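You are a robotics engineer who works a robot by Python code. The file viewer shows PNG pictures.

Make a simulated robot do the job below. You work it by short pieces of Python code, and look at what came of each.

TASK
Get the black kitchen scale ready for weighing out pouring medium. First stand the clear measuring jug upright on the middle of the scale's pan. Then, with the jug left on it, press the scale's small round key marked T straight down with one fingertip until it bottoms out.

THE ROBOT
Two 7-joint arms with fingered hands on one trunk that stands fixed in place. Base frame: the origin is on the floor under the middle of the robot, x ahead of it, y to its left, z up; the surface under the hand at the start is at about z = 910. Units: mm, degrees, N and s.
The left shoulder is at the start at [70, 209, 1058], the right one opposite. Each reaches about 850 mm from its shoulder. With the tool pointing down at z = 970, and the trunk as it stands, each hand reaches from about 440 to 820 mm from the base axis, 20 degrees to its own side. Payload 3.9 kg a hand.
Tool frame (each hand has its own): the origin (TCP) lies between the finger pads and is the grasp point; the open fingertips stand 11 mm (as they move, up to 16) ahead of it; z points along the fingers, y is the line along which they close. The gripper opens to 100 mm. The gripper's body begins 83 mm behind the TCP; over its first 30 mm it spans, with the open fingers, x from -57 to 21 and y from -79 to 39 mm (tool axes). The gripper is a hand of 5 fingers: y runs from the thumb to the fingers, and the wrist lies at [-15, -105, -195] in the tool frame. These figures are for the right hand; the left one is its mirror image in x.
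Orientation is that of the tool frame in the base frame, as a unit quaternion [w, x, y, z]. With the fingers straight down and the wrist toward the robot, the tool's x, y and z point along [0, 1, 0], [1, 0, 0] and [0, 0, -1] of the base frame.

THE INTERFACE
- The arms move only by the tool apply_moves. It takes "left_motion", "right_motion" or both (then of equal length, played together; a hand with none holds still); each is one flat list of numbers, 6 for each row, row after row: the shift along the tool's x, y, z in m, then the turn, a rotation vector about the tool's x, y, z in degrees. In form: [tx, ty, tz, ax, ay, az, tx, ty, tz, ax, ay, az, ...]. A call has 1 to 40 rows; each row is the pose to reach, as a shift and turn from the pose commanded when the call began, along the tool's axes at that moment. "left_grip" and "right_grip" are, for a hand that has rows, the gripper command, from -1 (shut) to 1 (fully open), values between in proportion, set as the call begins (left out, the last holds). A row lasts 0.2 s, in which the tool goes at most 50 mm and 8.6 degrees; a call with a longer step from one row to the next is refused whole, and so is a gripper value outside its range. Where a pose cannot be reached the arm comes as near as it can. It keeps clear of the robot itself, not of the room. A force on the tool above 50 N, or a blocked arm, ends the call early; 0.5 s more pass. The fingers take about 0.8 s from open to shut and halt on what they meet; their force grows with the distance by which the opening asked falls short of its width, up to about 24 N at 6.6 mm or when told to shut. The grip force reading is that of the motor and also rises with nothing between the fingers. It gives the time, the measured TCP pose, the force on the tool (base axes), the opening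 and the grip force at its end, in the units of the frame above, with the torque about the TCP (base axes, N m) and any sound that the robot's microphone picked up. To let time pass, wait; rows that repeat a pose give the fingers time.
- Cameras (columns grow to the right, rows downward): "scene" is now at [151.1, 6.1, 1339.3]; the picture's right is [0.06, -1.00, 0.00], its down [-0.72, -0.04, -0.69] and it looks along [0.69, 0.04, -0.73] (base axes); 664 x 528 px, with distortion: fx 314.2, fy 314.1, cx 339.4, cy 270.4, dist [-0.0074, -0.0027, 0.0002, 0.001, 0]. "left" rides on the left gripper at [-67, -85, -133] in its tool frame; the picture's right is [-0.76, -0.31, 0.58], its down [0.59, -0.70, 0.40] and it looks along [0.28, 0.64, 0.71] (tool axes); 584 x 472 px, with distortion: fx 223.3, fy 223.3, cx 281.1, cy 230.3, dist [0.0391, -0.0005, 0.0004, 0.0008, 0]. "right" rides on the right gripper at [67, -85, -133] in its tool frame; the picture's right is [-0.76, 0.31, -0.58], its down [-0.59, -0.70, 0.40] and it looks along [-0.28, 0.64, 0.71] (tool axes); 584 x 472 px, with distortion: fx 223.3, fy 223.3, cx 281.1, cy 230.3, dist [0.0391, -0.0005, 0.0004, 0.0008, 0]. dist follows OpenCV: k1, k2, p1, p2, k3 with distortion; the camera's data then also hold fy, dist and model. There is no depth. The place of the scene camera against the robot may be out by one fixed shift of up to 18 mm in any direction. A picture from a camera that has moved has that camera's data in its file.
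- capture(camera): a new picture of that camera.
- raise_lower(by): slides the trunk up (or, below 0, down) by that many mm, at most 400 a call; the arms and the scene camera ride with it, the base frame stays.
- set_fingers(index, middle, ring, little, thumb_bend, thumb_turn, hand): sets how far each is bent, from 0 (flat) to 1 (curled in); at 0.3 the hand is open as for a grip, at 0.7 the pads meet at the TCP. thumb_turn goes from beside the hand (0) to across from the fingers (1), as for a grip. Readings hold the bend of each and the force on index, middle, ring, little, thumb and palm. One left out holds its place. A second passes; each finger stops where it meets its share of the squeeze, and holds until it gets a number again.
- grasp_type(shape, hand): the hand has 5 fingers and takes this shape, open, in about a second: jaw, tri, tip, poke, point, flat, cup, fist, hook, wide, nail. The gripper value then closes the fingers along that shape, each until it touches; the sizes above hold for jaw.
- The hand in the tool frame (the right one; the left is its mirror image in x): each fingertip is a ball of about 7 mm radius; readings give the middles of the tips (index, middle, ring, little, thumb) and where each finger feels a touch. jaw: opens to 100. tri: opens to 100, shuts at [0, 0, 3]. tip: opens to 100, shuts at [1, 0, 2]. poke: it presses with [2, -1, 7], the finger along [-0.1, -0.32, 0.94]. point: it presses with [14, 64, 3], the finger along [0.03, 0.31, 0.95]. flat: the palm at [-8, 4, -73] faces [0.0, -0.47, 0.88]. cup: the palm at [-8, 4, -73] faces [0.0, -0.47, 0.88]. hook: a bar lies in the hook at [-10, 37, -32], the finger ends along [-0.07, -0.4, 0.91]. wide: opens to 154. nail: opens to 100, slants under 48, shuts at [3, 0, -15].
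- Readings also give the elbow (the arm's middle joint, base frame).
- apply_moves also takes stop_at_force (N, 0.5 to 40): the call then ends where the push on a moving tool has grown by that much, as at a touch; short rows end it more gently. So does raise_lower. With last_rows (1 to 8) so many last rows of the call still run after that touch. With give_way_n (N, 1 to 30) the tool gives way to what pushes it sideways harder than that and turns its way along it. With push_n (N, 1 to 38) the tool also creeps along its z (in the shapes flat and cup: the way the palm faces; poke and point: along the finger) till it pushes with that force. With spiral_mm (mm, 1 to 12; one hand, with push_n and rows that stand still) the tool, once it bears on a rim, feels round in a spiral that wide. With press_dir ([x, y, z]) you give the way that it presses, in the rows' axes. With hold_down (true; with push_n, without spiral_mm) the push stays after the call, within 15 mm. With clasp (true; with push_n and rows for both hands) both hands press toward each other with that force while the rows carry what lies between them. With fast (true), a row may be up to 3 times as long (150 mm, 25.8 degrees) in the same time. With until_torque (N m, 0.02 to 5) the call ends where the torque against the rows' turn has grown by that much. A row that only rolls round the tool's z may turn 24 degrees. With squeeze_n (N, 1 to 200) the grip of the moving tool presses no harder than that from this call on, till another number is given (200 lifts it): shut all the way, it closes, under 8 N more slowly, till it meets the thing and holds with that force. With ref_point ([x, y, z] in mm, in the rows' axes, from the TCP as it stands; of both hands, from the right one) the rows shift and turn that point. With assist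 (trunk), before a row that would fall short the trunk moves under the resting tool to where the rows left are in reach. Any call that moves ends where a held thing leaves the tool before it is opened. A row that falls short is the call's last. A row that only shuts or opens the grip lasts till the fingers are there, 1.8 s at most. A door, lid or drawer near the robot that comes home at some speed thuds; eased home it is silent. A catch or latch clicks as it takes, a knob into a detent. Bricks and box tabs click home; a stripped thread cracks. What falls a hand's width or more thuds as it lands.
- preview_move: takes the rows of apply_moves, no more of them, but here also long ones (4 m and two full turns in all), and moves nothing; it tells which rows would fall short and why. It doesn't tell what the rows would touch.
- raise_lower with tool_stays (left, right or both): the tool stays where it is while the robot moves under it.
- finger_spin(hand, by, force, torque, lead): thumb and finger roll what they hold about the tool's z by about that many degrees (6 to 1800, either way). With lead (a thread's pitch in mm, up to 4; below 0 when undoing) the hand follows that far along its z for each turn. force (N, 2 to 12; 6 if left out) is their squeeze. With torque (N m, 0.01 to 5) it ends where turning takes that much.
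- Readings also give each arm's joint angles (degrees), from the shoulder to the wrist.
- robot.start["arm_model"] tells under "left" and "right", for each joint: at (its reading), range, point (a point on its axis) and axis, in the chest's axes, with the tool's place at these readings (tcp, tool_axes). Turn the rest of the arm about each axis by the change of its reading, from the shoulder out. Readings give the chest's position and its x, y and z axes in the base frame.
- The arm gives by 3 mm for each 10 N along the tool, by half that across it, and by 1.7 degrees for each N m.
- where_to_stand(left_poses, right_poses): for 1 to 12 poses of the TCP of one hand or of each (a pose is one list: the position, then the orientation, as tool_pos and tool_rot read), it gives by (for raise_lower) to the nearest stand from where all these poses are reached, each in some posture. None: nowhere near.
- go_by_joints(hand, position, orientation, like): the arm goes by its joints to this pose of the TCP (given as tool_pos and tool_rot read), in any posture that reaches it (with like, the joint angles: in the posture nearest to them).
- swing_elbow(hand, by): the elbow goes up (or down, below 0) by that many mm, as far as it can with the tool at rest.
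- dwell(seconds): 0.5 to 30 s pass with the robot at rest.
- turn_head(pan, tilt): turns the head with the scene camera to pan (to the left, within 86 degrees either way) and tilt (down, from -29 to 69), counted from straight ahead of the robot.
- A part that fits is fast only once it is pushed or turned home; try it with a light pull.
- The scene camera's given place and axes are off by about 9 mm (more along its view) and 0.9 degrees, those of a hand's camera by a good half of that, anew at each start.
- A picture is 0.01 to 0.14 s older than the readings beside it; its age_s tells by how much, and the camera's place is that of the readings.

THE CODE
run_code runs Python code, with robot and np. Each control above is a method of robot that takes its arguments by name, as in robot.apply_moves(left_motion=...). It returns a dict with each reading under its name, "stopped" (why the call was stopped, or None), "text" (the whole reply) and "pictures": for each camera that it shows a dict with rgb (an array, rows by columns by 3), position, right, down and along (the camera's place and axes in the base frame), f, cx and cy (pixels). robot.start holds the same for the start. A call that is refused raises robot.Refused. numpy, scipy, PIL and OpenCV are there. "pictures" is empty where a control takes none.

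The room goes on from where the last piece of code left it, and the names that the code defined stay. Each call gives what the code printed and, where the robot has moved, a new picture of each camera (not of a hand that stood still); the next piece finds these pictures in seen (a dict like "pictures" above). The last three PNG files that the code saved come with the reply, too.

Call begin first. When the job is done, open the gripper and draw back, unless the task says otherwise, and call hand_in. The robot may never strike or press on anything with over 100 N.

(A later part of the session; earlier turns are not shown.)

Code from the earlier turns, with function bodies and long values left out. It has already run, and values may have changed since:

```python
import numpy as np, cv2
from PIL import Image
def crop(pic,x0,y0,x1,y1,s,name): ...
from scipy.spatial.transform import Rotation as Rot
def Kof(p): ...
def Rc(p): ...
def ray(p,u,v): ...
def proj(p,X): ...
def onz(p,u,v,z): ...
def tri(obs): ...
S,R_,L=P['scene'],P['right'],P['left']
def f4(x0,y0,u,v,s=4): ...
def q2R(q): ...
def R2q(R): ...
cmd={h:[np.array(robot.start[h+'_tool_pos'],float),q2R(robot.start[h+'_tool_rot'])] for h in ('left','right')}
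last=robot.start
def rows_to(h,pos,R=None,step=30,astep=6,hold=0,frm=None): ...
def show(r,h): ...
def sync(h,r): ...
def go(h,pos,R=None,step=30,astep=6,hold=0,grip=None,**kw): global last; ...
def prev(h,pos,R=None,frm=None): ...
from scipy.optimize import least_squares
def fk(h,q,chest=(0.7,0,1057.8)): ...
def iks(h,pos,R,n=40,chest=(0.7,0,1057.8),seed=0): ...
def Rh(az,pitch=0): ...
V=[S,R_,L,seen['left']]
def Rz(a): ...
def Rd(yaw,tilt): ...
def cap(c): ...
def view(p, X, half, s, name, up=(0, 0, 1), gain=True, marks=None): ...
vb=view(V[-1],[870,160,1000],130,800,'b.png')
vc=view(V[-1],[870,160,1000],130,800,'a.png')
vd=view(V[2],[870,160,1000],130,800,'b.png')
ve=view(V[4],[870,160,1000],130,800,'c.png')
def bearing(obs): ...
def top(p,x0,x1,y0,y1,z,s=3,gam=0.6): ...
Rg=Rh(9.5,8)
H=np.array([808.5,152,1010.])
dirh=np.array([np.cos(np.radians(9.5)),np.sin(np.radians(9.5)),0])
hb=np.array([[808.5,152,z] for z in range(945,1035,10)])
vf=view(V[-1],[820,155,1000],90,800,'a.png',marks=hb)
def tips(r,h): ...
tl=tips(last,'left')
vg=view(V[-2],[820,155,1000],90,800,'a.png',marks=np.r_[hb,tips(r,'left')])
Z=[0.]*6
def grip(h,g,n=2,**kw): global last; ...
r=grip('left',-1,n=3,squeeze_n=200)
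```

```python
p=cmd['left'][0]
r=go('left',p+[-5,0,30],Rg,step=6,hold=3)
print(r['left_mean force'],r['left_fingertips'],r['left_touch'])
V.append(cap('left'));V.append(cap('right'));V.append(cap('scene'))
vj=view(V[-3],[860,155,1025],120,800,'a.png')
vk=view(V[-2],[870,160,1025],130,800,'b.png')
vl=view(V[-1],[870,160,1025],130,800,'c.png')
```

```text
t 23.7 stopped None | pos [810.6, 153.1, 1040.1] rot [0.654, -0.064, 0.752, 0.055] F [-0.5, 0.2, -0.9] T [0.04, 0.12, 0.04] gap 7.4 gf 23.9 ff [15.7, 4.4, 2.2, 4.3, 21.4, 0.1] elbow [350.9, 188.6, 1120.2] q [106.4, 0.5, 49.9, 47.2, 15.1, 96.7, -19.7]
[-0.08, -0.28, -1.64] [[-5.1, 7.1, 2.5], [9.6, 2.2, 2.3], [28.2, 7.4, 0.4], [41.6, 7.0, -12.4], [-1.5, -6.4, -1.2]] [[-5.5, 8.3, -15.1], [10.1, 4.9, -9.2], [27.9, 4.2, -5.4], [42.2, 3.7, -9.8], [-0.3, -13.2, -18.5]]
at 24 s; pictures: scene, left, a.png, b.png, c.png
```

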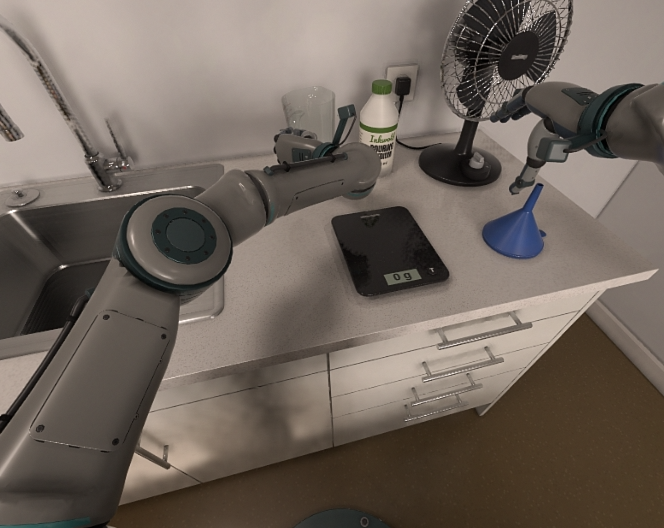

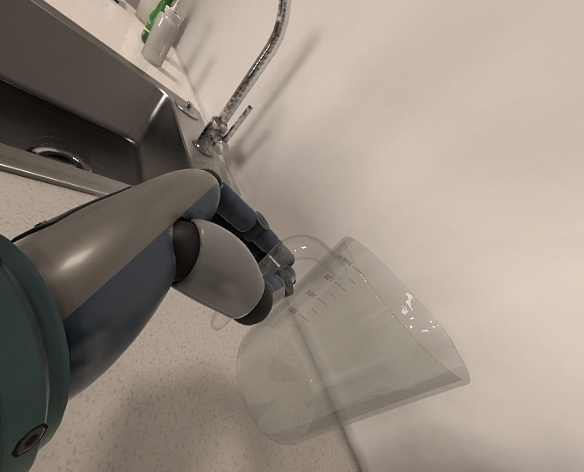

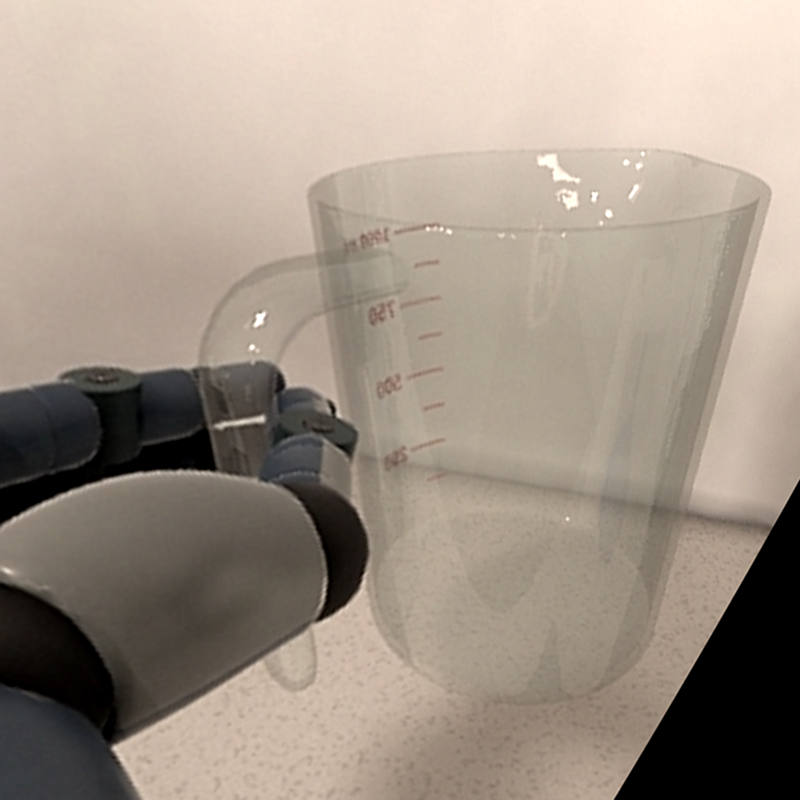

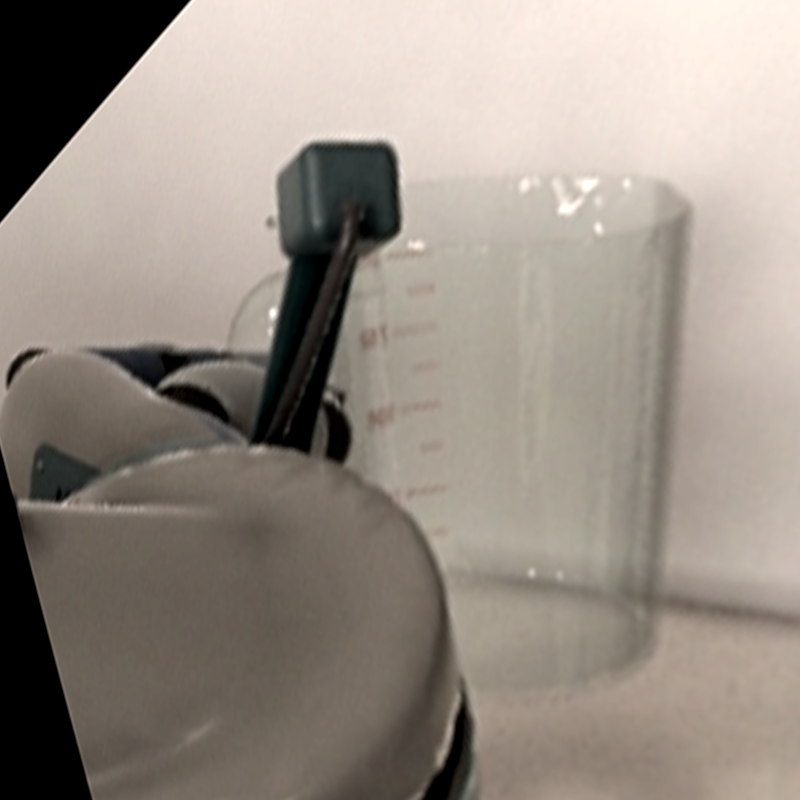

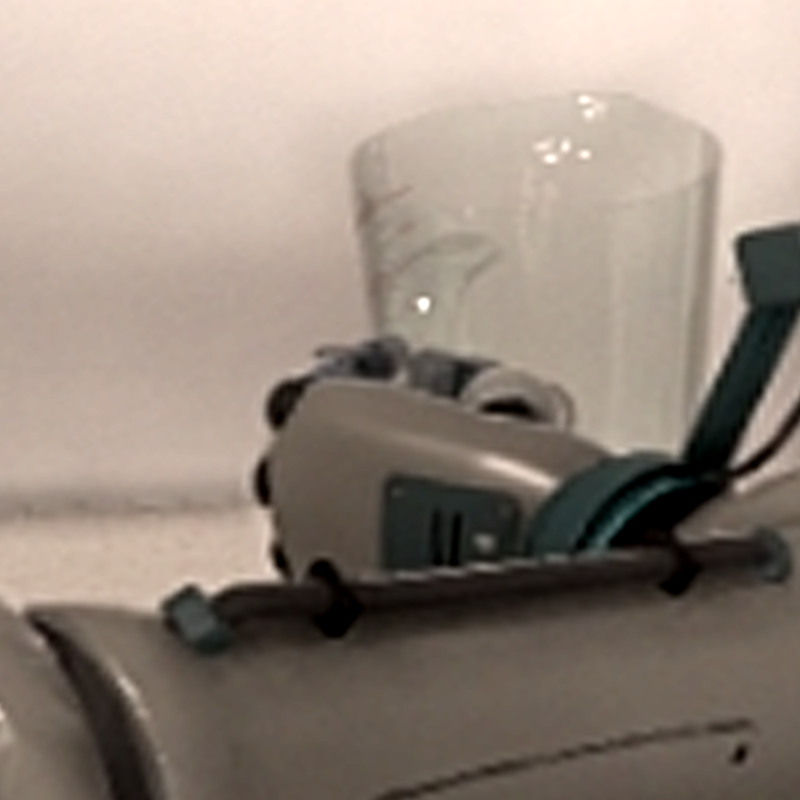

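```python
th=np.linspace(0,2*np.pi,240,endpoint=False)
def circ(c,ax,r):
    e1=np.cross(ax,[0,1,0]);e1/=np.linalg.norm(e1);e2=np.cross(ax,e1)
    return c+r*(np.outer(np.cos(th),e1)+np.outer(np.sin(th),e2))
def sil_res(v,pts,c,ax,rb,rt,h,kind):
    out=[]
    for u,w in pts:
        o,d=ray(v,u,w)
        if kind in('rim','bot'):
            C=circ(c+ax*h,ax,rt) if kind=='rim' else circ(c+ax*2,ax,rb-1.5)
            A=C-o;A=A-np.outer(A@d,d);B=np.roll(A,-1,0)-A
            t=np.clip(-(A*B).sum(1)/(B*B).sum(1),0,1)
            out.append(np.linalg.norm(A+B*t[:,None],axis=1).min())
        else:
            ts=np.linalg.norm(c-o)+np.arange(-130,100,1.);X=o+np.outer(ts,d)-c;z=X@ax
            out.append((np.linalg.norm(X-np.outer(z,ax),axis=1)-(rb+(rt-rb)*z/h)).min())
    return out
def allres(obs,c,ax,rb,rt,h): return np.array([x for v,d in obs for k,p in d.items() for x in sil_res(v,p,c,ax,rb,rt,h,k)])
obs0=[(vg,dict(rim=[(342,88),(380,63),(450,53),(520,136),(600,139)],side=[(347,150),(770,190),(740,310),(700,470),(680,540)],bot=[(560,616),(620,606)])),
(vf,dict(rim=[(297,102),(340,82),(750,107),(700,123),(600,132),(500,132),(400,127)],side=[(305,200),(735,190),(700,360),(665,530)],bot=[(560,637),(620,622)])),
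(vc,dict(rim=[(150,215),(200,255),(300,272),(400,268),(522,218),(450,177)],side=[(165,320),(190,480),(207,580)])),
(ve,dict(rim=[(190,210),(240,268),(380,296),(500,277),(567,212)],side=[(550,330),(520,520)],bot=[(470,610),(400,627)]))]
s=least_squares(lambda x:allres(obs0,x[:3],np.array([0,0,1.]),*x[3:]),[898,167,910,48,58,145],loss='soft_l1')
print(s.x.round(1),np.abs(s.fun).mean());JM=s.x[3:]
def axis(a,b): v=np.array([a,b,1.]);return v/np.linalg.norm(v)
def fitjug(obs,c0):
    s=least_squares(lambda x:allres(obs,x[:3],axis(x[3]/100,x[4]/100),*JM),[*c0,0,0],loss='soft_l1')
    print('base',s.x[:3].round(1),'tilt deg x,y',np.degrees(np.arctan(s.x[3:]/100)).round(1),'res',np.abs(s.fun).mean().round(2));return s.x[:3],axis(*s.x[3:]/100)
fitjug(obs0[:1],[898,167,910]);fitjug(obs0[1:2],[898,167,910])
oj=(vj,dict(rim=[(308,192),(350,168),(450,154),(400,222),(500,231),(620,228),(720,213),(772,192)],side=[(322,280),(338,370),(745,300),(710,430),(675,560)],bot=[(400,655),(460,692),(540,703),(610,682)]))
ok=(vk,dict(rim=[(450,180),(500,248),(600,240),(692,208)],side=[(682,330),(672,460),(661,600)],bot=[(500,696),(570,688),(630,668)]))
c,ax=fitjug([oj],[880,125,940]);c,ax=fitjug([oj,ok],[880,125,940])
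def jugpts(c,ax): return np.r_[circ(c+ax*JM[2],ax,JM[1])[::5],circ(c,ax,JM[0])[::5]]
_=view(V[-3],[860,155,1025],120,800,'a.png',marks=jugpts(c,ax))
_=view(V[-2],[870,160,1025],130,800,'b.png',marks=jugpts(c,ax))
```

```text
[898.3 169.1 911.2  50.6  58.7 145. ] 0.7755323202420833
base [900.2 168.6 910.4] tilt deg x,y [-0.7  0.9] res 0.81
base [896.9 168.  911.3] tilt deg x,y [0.1 0.2] res 0.38
base [886.7 125.1 942.8] tilt deg x,y [-0.1  2.2] res 0.24
base [886.1 126.1 943.5] tilt deg x,y [-0.3  1.9] res 0.69
at 24 s; pictures: a.png, b.png
```

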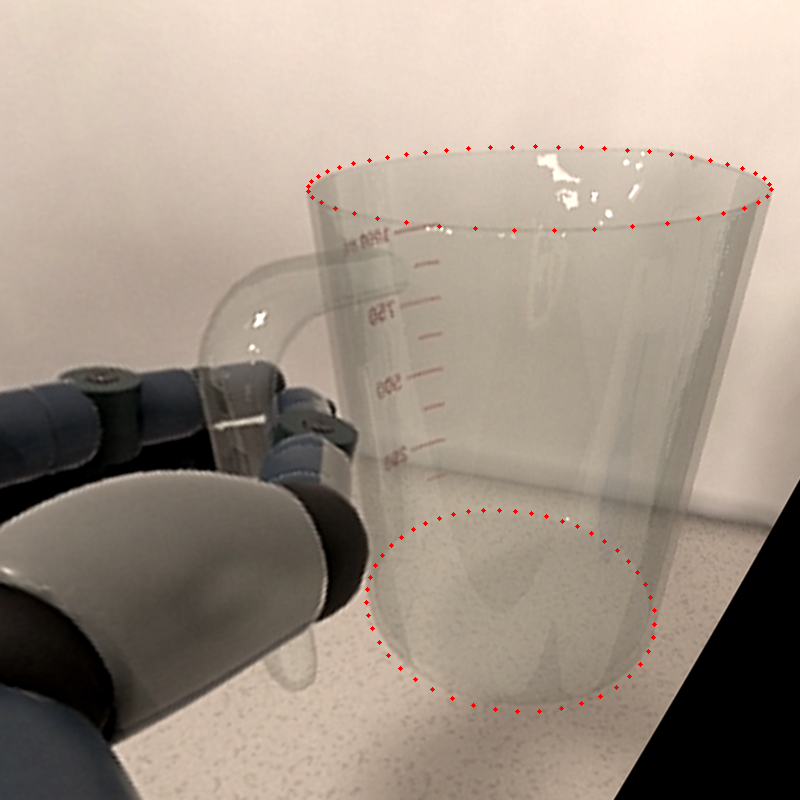

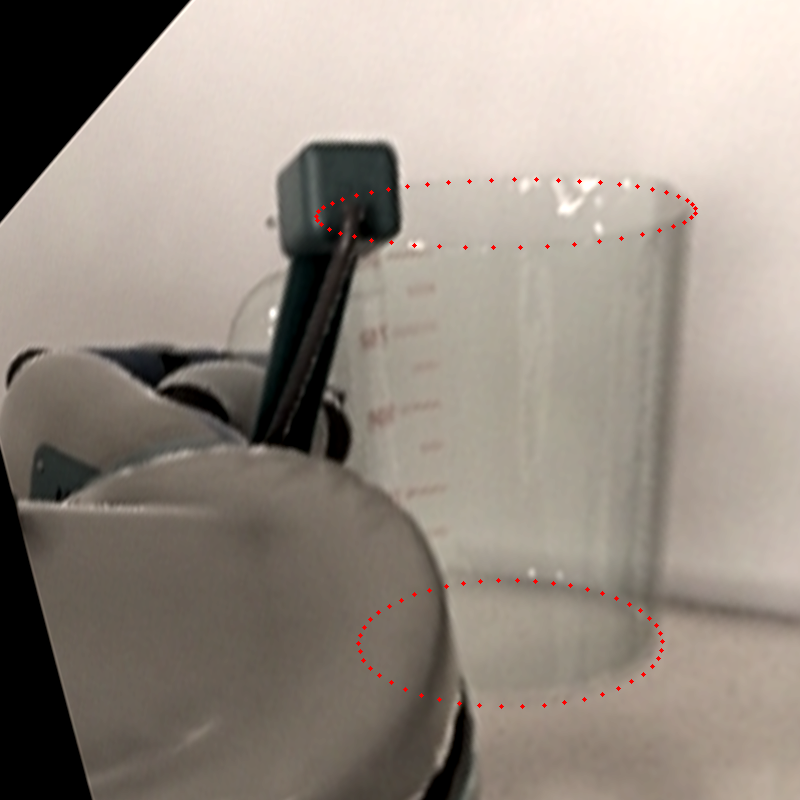

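```python
pT=np.array(last['left_tool_pos']);RT=q2R(last['left_tool_rot'])
cT=RT.T@(c-pT);axT=RT.T@ax;print(cT,axT)
r=go('right',[555,-225,1160],Rd(5,12))
def pose_for(cj,az): 
    R=Rh(az,8);return np.array(cj,float)-R@cT,R
p1,R1=pose_for([770,130,975],-20);print(p1)
prev('left',p1,R1)
r=go('left',cmd['left'][0]+[-25,5,25],Rg,step=10)
r=go('left',p1,R1,step=14,astep=3,hold=2)
print(r['left_mean force'])
```

```text
[ 85.97130413 -39.19222181  82.57448444] [-0.98996936  0.03169923 -0.13768013]
t 25.0 stopped None | pos [555.0, -225.2, 1159.1] rot [0.07, 0.671, 0.734, 0.079] F [0.5, -0.3, -0.8] T [-0.03, 0.01, 0.0] gap 100.0 gf 0.0 ff [0.0, 0.1, 0.0, 0.0, 0.0, 0.0] elbow [154.5, -436.9, 1211.5] q [156.9, 57.4, 54.9, 102.6, 76.8, 77.9, -165.4]
[ 717.80836292  190.70369368 1071.62678437]
every row is in reach
left fingertips at the last pose, as now bent (base frame): [[724.0, 195.0, 1080.0], [720.0, 190.0, 1062.0], [716.0, 197.0, 1046.0], [704.0, 199.0, 1033.0], [717.0, 181.0, 1074.0]]
t 26.3 stopped None | pos [784.9, 157.8, 1066.9] rot [0.654, -0.063, 0.752, 0.054] F [0.0, -0.4, -1.4] T [0.05, 0.13, 0.01] gap 5.0 gf 24.5 ff [18.9, 2.0, 1.0, 6.3, 25.2, 0.1] elbow [341.0, 213.1, 1154.7] q [113.5, 5.5, 50.3, 59.7, 13.7, 102.4, -20.8]
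t 28.8 stopped None | pos [718.8, 188.5, 1072.7] rot [0.647, 0.132, 0.742, -0.116] F [-0.4, 0.2, -1.6] T [0.1, 0.09, 0.0] gap 2.4 gf 23.8 ff [17.2, 1.4, 0.5, 5.8, 21.7, 0.1] elbow [265.3, 381.8, 1180.5] q [127.4, 41.4, 49.0, 104.2, 0.8, 76.8, -8.3]
[-0.38, -0.09, -1.13]
at 29 s; pictures: scene, right, left
```

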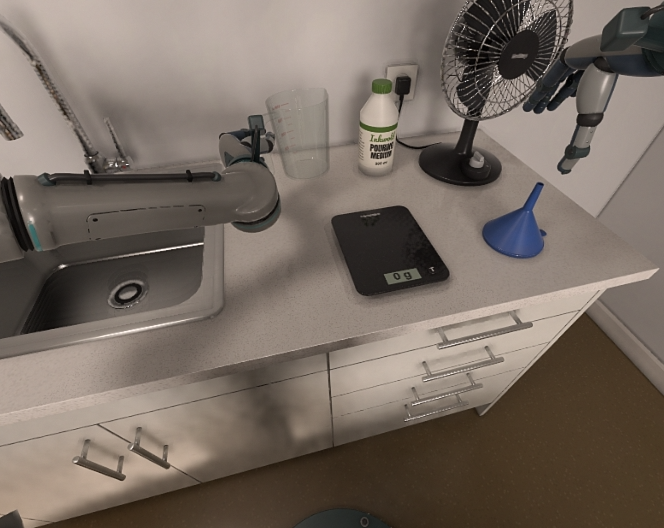

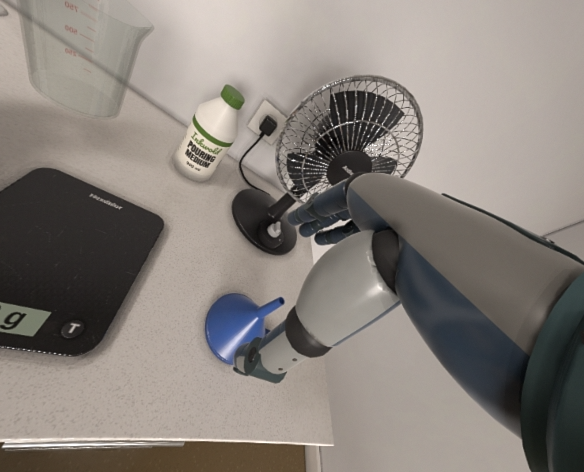

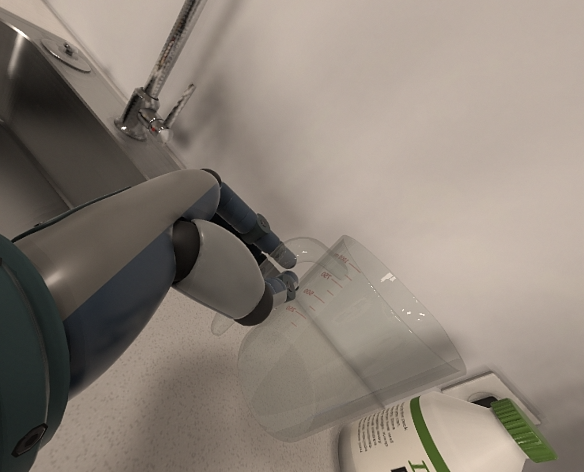

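```python
print(last['left_fingertips'],last['left_touch'])
p2,R2=pose_for([597,-41,965],-55);print(p2)
prev('left',p2,R2)
r=go('left',p2,R2,step=14,astep=3,hold=3)
print(r['left_mean force'],r['left_fingertips'])
pl,pr,ps=cap('left'),cap('right'),cap('scene')
def jug_now(r):
    p=np.array(r['left_tool_pos']);R=q2R(r['left_tool_rot']);return p+R@cT,R@axT
c,ax=jug_now(r);print(c,ax)
w1=view(pl,c+[0,0,75],120,800,'a.png',marks=jugpts(c,ax))
w2=view(pr,c+[0,0,50],150,800,'b.png',marks=jugpts(c,ax))
w3=view(ps,c+[0,0,50],150,800,'c.png',marks=jugpts(c,ax))
```

```text
[[-6.4, 5.0, 0.9], [10.9, 1.1, 1.7], [27.4, 5.4, -1.1], [43.1, 2.5, -12.5], [-0.6, -11.2, 0.9]] [[-7.0, 4.9, -15.3], [12.3, 2.5, -9.6], [28.0, 2.5, -7.1], [41.2, -0.3, -10.9], [1.0, -17.5, -18.7]]
[ 589.06532208   38.66144798 1061.62678437]
every row is in reach
left fingertips at the last pose, as now bent (base frame): [[595.0, 39.0, 1069.0], [591.0, 38.0, 1051.0], [592.0, 44.0, 1036.0], [582.0, 55.0, 1022.0], [582.0, 30.0, 1062.0]]
t 32.6 stopped None | pos [590.7, 37.1, 1061.9] rot [0.585, 0.346, 0.669, -0.302] F [-0.3, 0.7, -0.9] T [0.03, -0.13, -0.04] gap 0.1 gf 23.8 ff [0.0, 0.0, 0.0, 2.3, 4.4, 0.0] elbow [232.8, 417.9, 1166.1] q [128.5, 51.9, 53.1, 128.0, -6.8, 57.1, -2.3]
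[0.13, -0.28, -1.54] [[-6.2, 3.0, 1.4], [11.7, -1.5, 2.3], [26.6, 4.5, -0.9], [42.5, 5.6, -11.8], [0.3, -2.3, 1.0]]
[599.47378603 -42.90159101 965.62743392] [0.0229195  0.02119499 0.99951262]
at 33 s; pictures: scene, left, a.png, b.png, c.png
```

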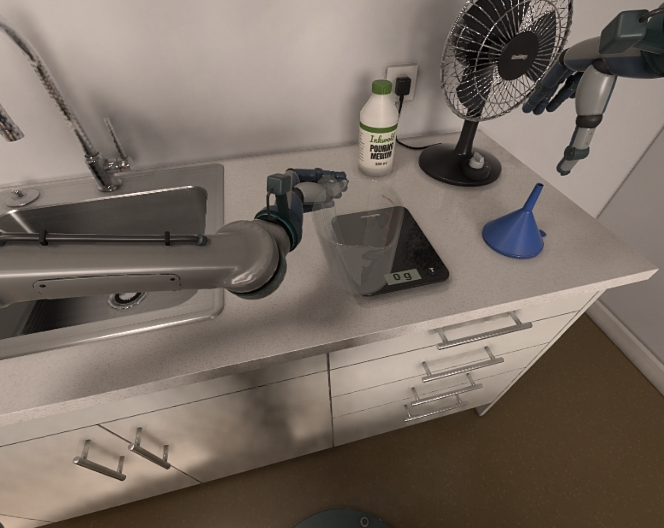

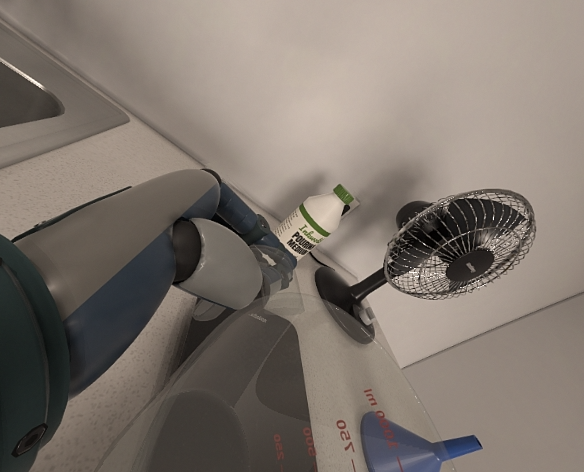

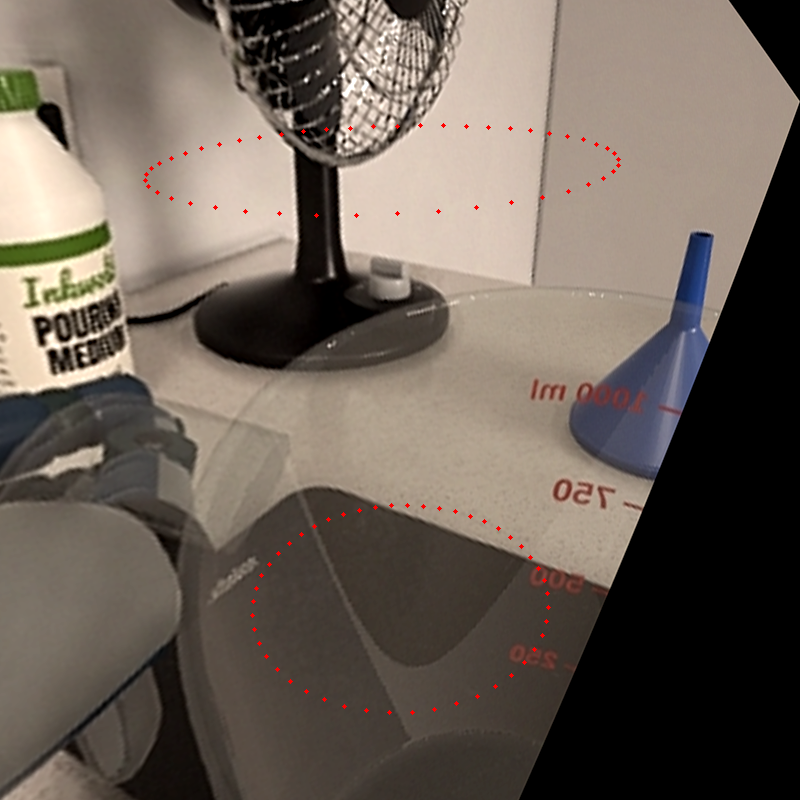

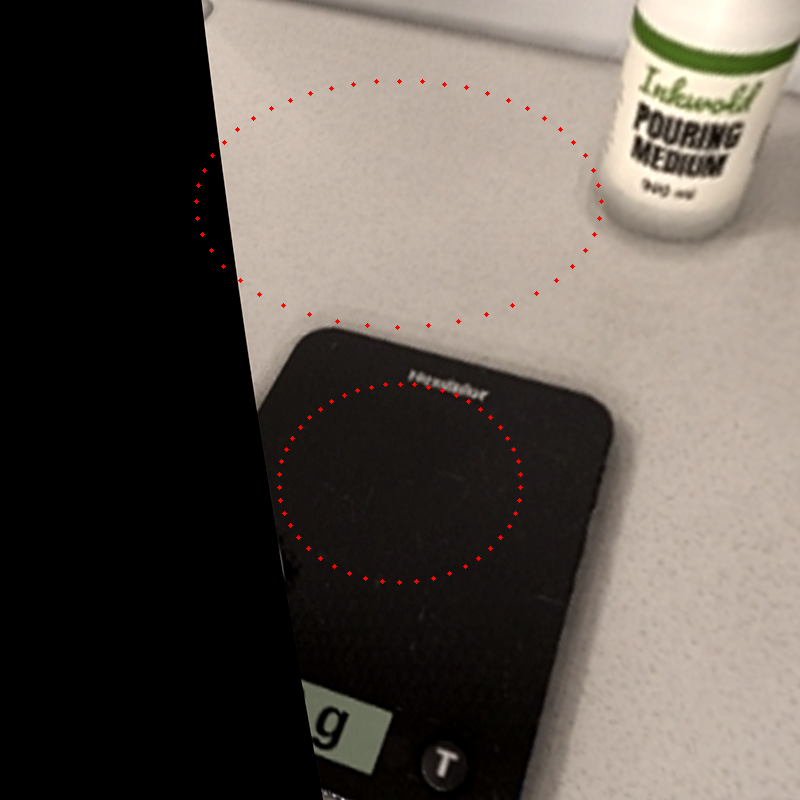

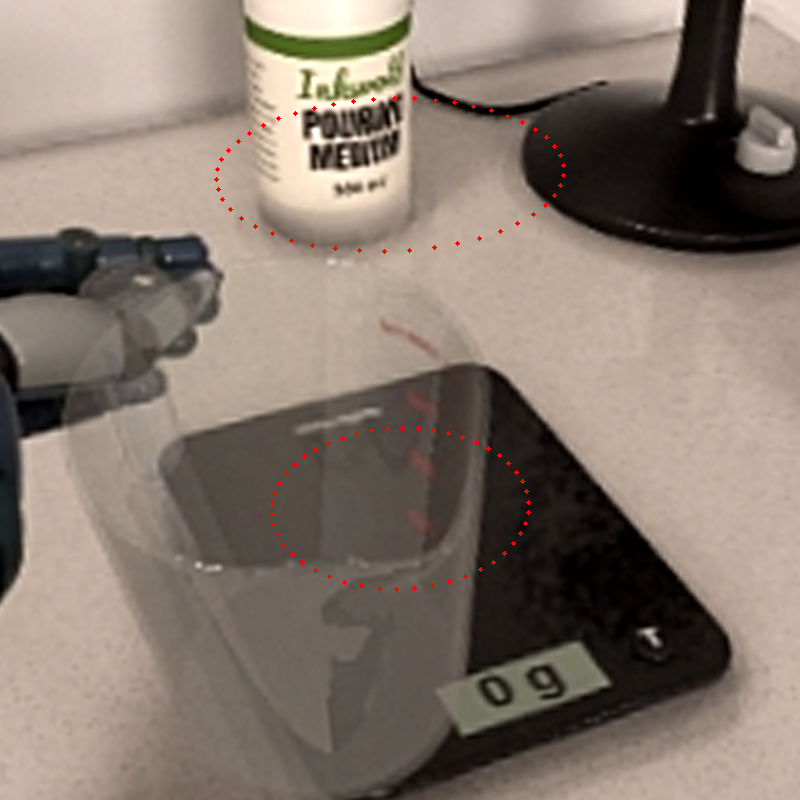

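```python
print(last['text'])
w3=view(ps,[530,10,1000],150,900,'a.png',marks=tips(last,'left'))
Image.fromarray(cv2.resize((255*(pl['rgb']/255.)**0.7).astype(np.uint8),None,fx=2,fy=2,interpolation=cv2.INTER_CUBIC)).save('b.png')
print(pl['position'])
```

```text
time_s: 32.6
left_tool_pos: [590.7, 37.1, 1061.9]
left_tool_rot: [0.585, 0.346, 0.669, -0.302]
left_ft_force: [-0.3, 0.7, -0.9]
left_mean force: [0.13, -0.28, -1.54]
left_wrist_torque: [0.03, -0.13, -0.04]
left_finger_gap: 0.1
left_gripper_force: 23.8
left_shape: jaw
left_bend: [0.72, 0.73, 0.72, 0.71, 0.73, 1.0]
left_finger forces: [0.0, 0.0, 0.0, 2.3, 4.4, 0.0]
left_fingertips: [[-6.2, 3.0, 1.4], [11.7, -1.5, 2.3], [26.6, 4.5, -0.9], [42.5, 5.6, -11.8], [0.3, -2.3, 1.0]]
left_touch: [-, -, -, [43.7, 1.6, -15.7], [1.0, -8.7, -24.7]]
left_joint angles: [128.5, 51.9, 53.1, 128.0, -6.8, 57.1, -2.3]
left_elbow: [232.8, 417.9, 1166.1]
right_tool_pos: [555.1, -225.2, 1159.1]
right_tool_rot: [0.072, 0.671, 0.734, 0.079]
right_ft_force: [-0.3, -0.6, 0.2]
right_mean force: [0.19, -0.31, -0.11]
right_wrist_torque: [0.0, 0.0, -0.04]
right_finger_gap: 100.0
right_gripper_force: 0.0
right_shape: jaw
right_bend: [0.3, 0.3, 0.3, 0.3, 0.3, 0.98]
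right_finger forces: [0.0, 0.1, 0.1, 0.1, 0.0, 0.0]
right_fingertips: [[6.2, 56.1, 0.8], [-10.6, 57.3, 4.3], [-27.3, 57.1, -0.7], [-43.6, 53.2, -21.5], [-0.2, -58.0, 2.8]]
right_joint angles: [156.9, 57.4, 54.9, 102.6, 76.7, 77.8, -165.3]
right_elbow: [154.2, -441.1, 1213.4]
left joints allow a turn about the tool's z of: [360.0, -250.0]
trunk travel left (down, up): [-700.0, 140.0]
chest position: [-0.8, -0.4, 1058.1]
chest axes: [[1.0, 0.0, -0.0001], [0.0, 1.0, 0.0], [0.0001, 0.0, 1.0]]
head pan, tilt: [3.5, 46.5]
[ 450.4   88.9 1145.8]
at 33 s; pictures: a.png, b.png
```

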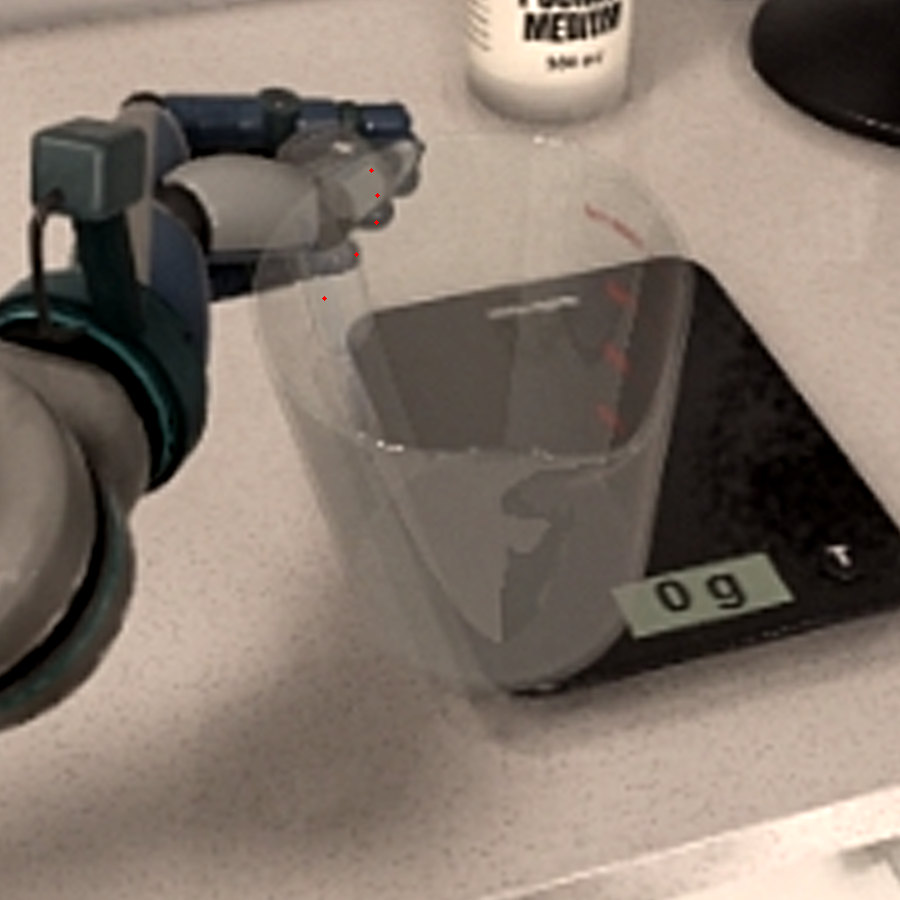

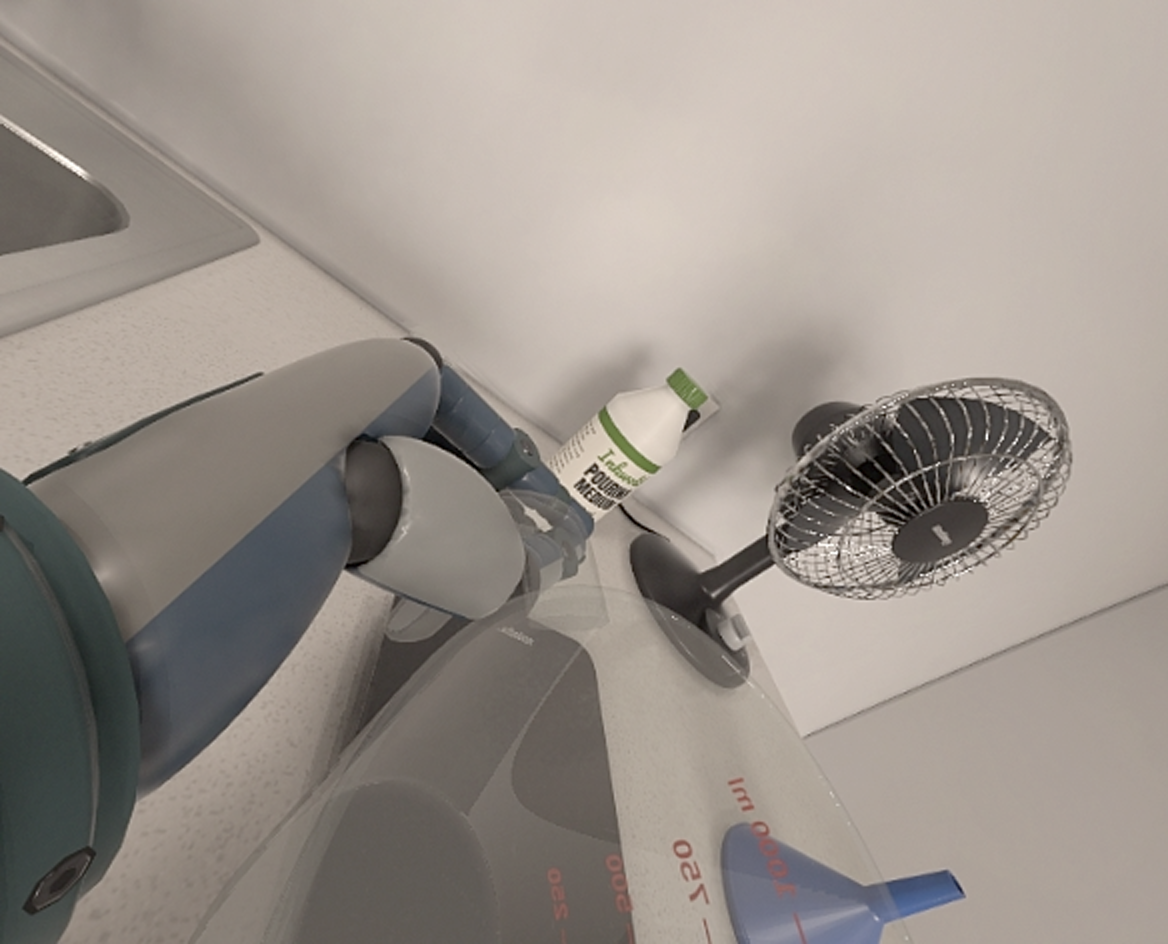

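```python
tl=tips(last,'left')
def back(v,p,u,w):
    o,d=ray(v,u,w);return proj(p,o+d*300)[0]
cor=[(f4(240,70,576,820),[511.8,-36.9,932.5]),(f4(240,70,711,796),[530.1,-93.6,932.5]),(f4(240,70,727,835),[507.5,-101.2,932.5]),(f4(240,70,593,862),[489.2,-44.1,932.5]),
(f4(240,70,767,801),[526.7,-120.7,934]),(f4(240,70,484,587),[671,4,932.5]),(f4(240,70,558,580),[681.5,-34.7,932.5]),(f4(240,70,241,387),[898,168.5,911]),(f4(240,70,216,158),[898,168.5,1056]),
(back(w3,ps,398,119),tl[0]),(back(w3,ps,378,212),tl[2]),(back(w3,ps,346,256),tl[3])]
def adj(p,x):
    q=dict(p);Rr=Rot.from_rotvec(np.radians(x[3:6])).as_matrix();q['position']=np.array(p['position'])+x[:3]
    for k in('right','down','along'): q[k]=Rr@np.array(p[k])
    return q
s=least_squares(lambda x:np.r_[(proj(adj(S,x),[b for a,b in cor])-np.array([a for a,b in cor])).ravel(),x[:3]/15,x[3:]/0.8],np.zeros(6))
SX=s.x;print(SX.round(2),s.fun.round(1))
psc=adj(ps,SX)
def rb_(v,p,d): return {k:[back(v,p,*x) for x in pts] for k,pts in d.items()}
os_=(psc,rb_(w3,ps,dict(rim=[(256,300),(275,225),(470,132),(545,139),(630,180),(690,275),(685,350),(305,410),(385,445)],side=[(290,410),(330,520),(375,625),(672,450),(650,570)],bot=[(430,685),(500,697),(580,675)])))
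ol=(pl,dict(rim=[(u/2,v/2) for u,v in [(580,586),(660,612),(750,680),(830,790),(890,905),(480,618),(380,710),(290,820),(200,925)]]))
c,ax=fitjug([os_,ol],[520,0,950])
print('top',c+ax*145)
_=view(psc,[530,10,1000],150,900,'a.png',marks=jugpts(c,ax))
im=cv2.resize((255*(pl['rgb']/255.)**0.7).astype(np.uint8),None,fx=2,fy=2,interpolation=cv2.INTER_CUBIC)
for u,v in proj(pl,jugpts(c,ax)): cv2.circle(im,(int(u*2),int(v*2)),3,(255,0,0),-1)
Image.fromarray(im).save('b.png')
```

```text
[ -0.88   4.95 -12.9    0.15   0.43   0.43] [-0.6  0.1 -1.6 -0.1  0.3  0.1 -0.1 -0.   0.8  0.2  0.2 -0.1  0.7 -0.8
 -0.5  1.  -0.3 -0.3 -0.3  0.8  0.6 -0.5  0.6 -0.2 -0.1  0.3 -0.9  0.2
  0.5  0.5]
base [510.3  -1.7 943.6] tilt deg x,y [-10.3   6.4] res 1.55
top [ 484.37664551   14.21847388 1085.41057542]
at 33 s; pictures: a.png, b.png
```

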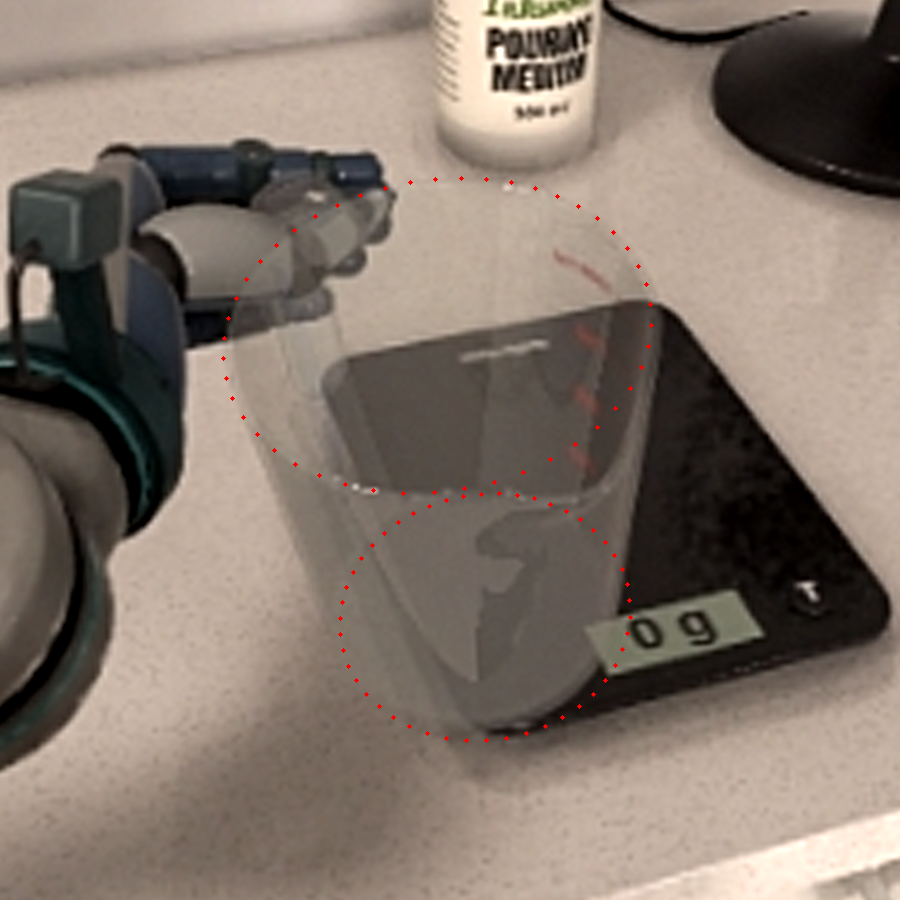

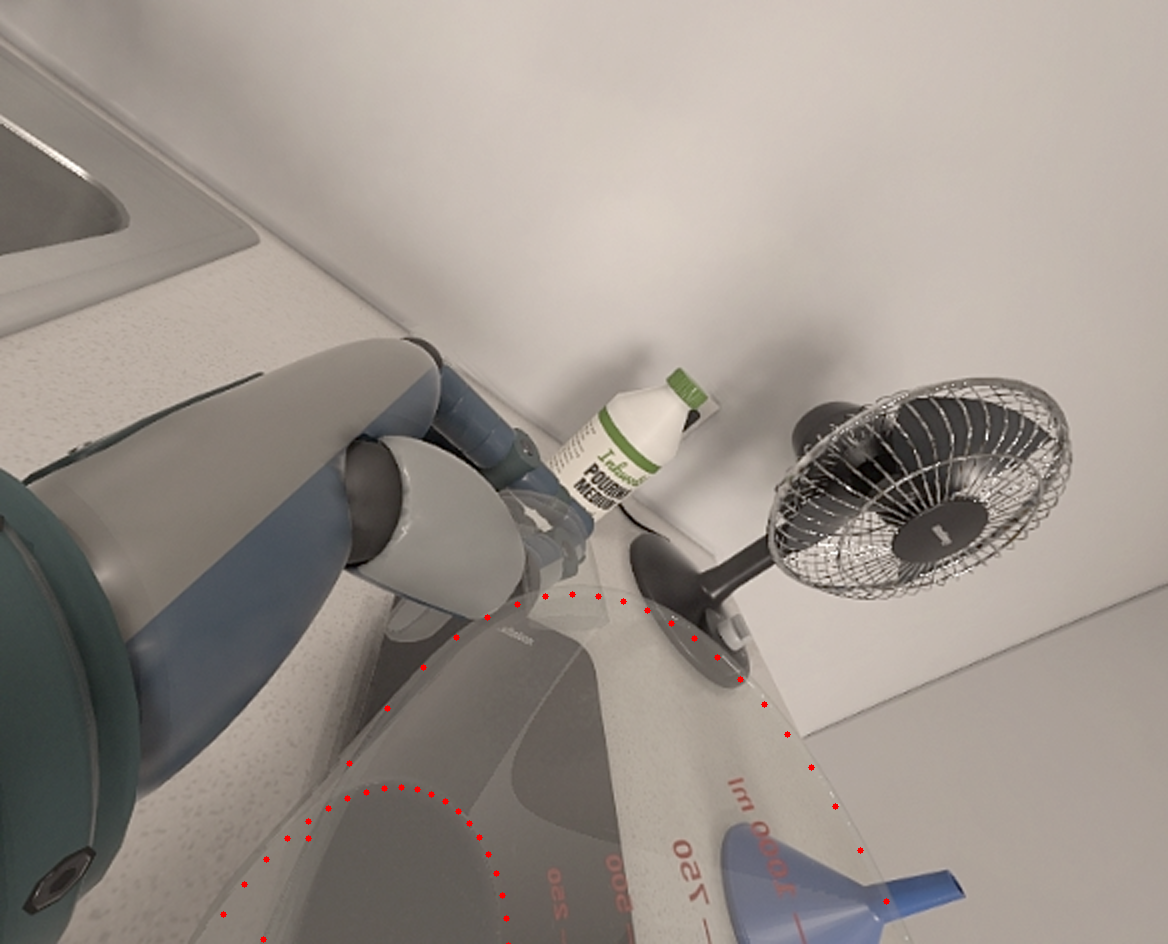

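```python
def setT(r,c,ax):
    global cT,axT
    p=np.array(r['left_tool_pos']);R=q2R(r['left_tool_rot']);cT=R.T@(c-p);axT=R.T@ax
setT(last,c,ax)
r=go('left',cmd['left'][0]+[0,0,22],step=5)
c1,ax1=jug_now(r)
rv=np.cross(ax1,[0,0,1]);rv=rv/np.linalg.norm(rv)*np.radians(7)
R3=Rot.from_rotvec(rv).as_matrix()@cmd['left'][1]
p3=np.array([597,-41,962])-R3@cT;print(p3)
r=go('left',p3,R3,step=6,astep=1,hold=3)
print(r['left_mean force'],r['left_fingertips'],r['left_touch'])
def look3(r,marks=True):
    global pl,pr,ps,psc,w1,w2,w3
    pl,pr,ps=cap('left'),cap('right'),cap('scene');psc=adj(ps,SX)
    c,ax=jug_now(r);print(c,ax);m=jugpts(c,ax) if marks else None
    w2=view(pr,c+[0,0,60],150,900,'b.png',marks=m)
    w3=view(psc,c+[0,0,60],150,900,'c.png',marks=m)
    im=cv2.resize((255*(pl['rgb']/255.)**0.7).astype(np.uint8),None,fx=2,fy=2,interpolation=cv2.INTER_CUBIC)
    if marks:
        for u,v in proj(pl,m): cv2.circle(im,(int(u*2),int(v*2)),2,(255,0,0),-1)
    Image.fromarray(im).save('a.png')
look3(r)
```

```text
t 33.8 stopped None | pos [588.9, 37.3, 1085.6] rot [0.585, 0.346, 0.669, -0.302] F [-0.5, 0.1, -1.4] T [0.06, -0.17, 0.03] gap 0.1 gf 24.2 ff [0.0, 0.0, 0.1, 2.2, 4.0, 0.0] elbow [226.8, 422.4, 1179.8] q [132.0, 52.0, 53.7, 127.9, -1.3, 55.7, -4.5]
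[ 690.05744423  -10.49379909 1073.24090817]
t 38.3 stopped None | pos [692.5, -11.4, 1073.6] rot [0.536, 0.35, 0.708, -0.299] F [0.4, 0.1, -1.4] T [0.03, -0.16, -0.02] gap 0.1 gf 23.9 ff [0.0, 0.0, 0.1, 2.0, 3.1, 0.1] elbow [285.9, 337.2, 1198.6] q [126.0, 31.7, 55.6, 100.5, 16.7, 42.6, -6.9]
[-0.12, -0.23, -1.55] [[-6.2, 3.0, 1.4], [11.7, -1.5, 2.3], [26.6, 4.5, -0.9], [42.3, 5.9, -11.7], [0.3, -2.3, 1.0]] [None, None, None, [43.4, 2.8, -16.6], [1.2, -9.6, -26.4]]
[599.63983358 -42.2317022  962.28400159] [-0.07269737  0.0451069   0.99633351]
at 38 s; pictures: scene, left, b.png, c.png, a.png
```

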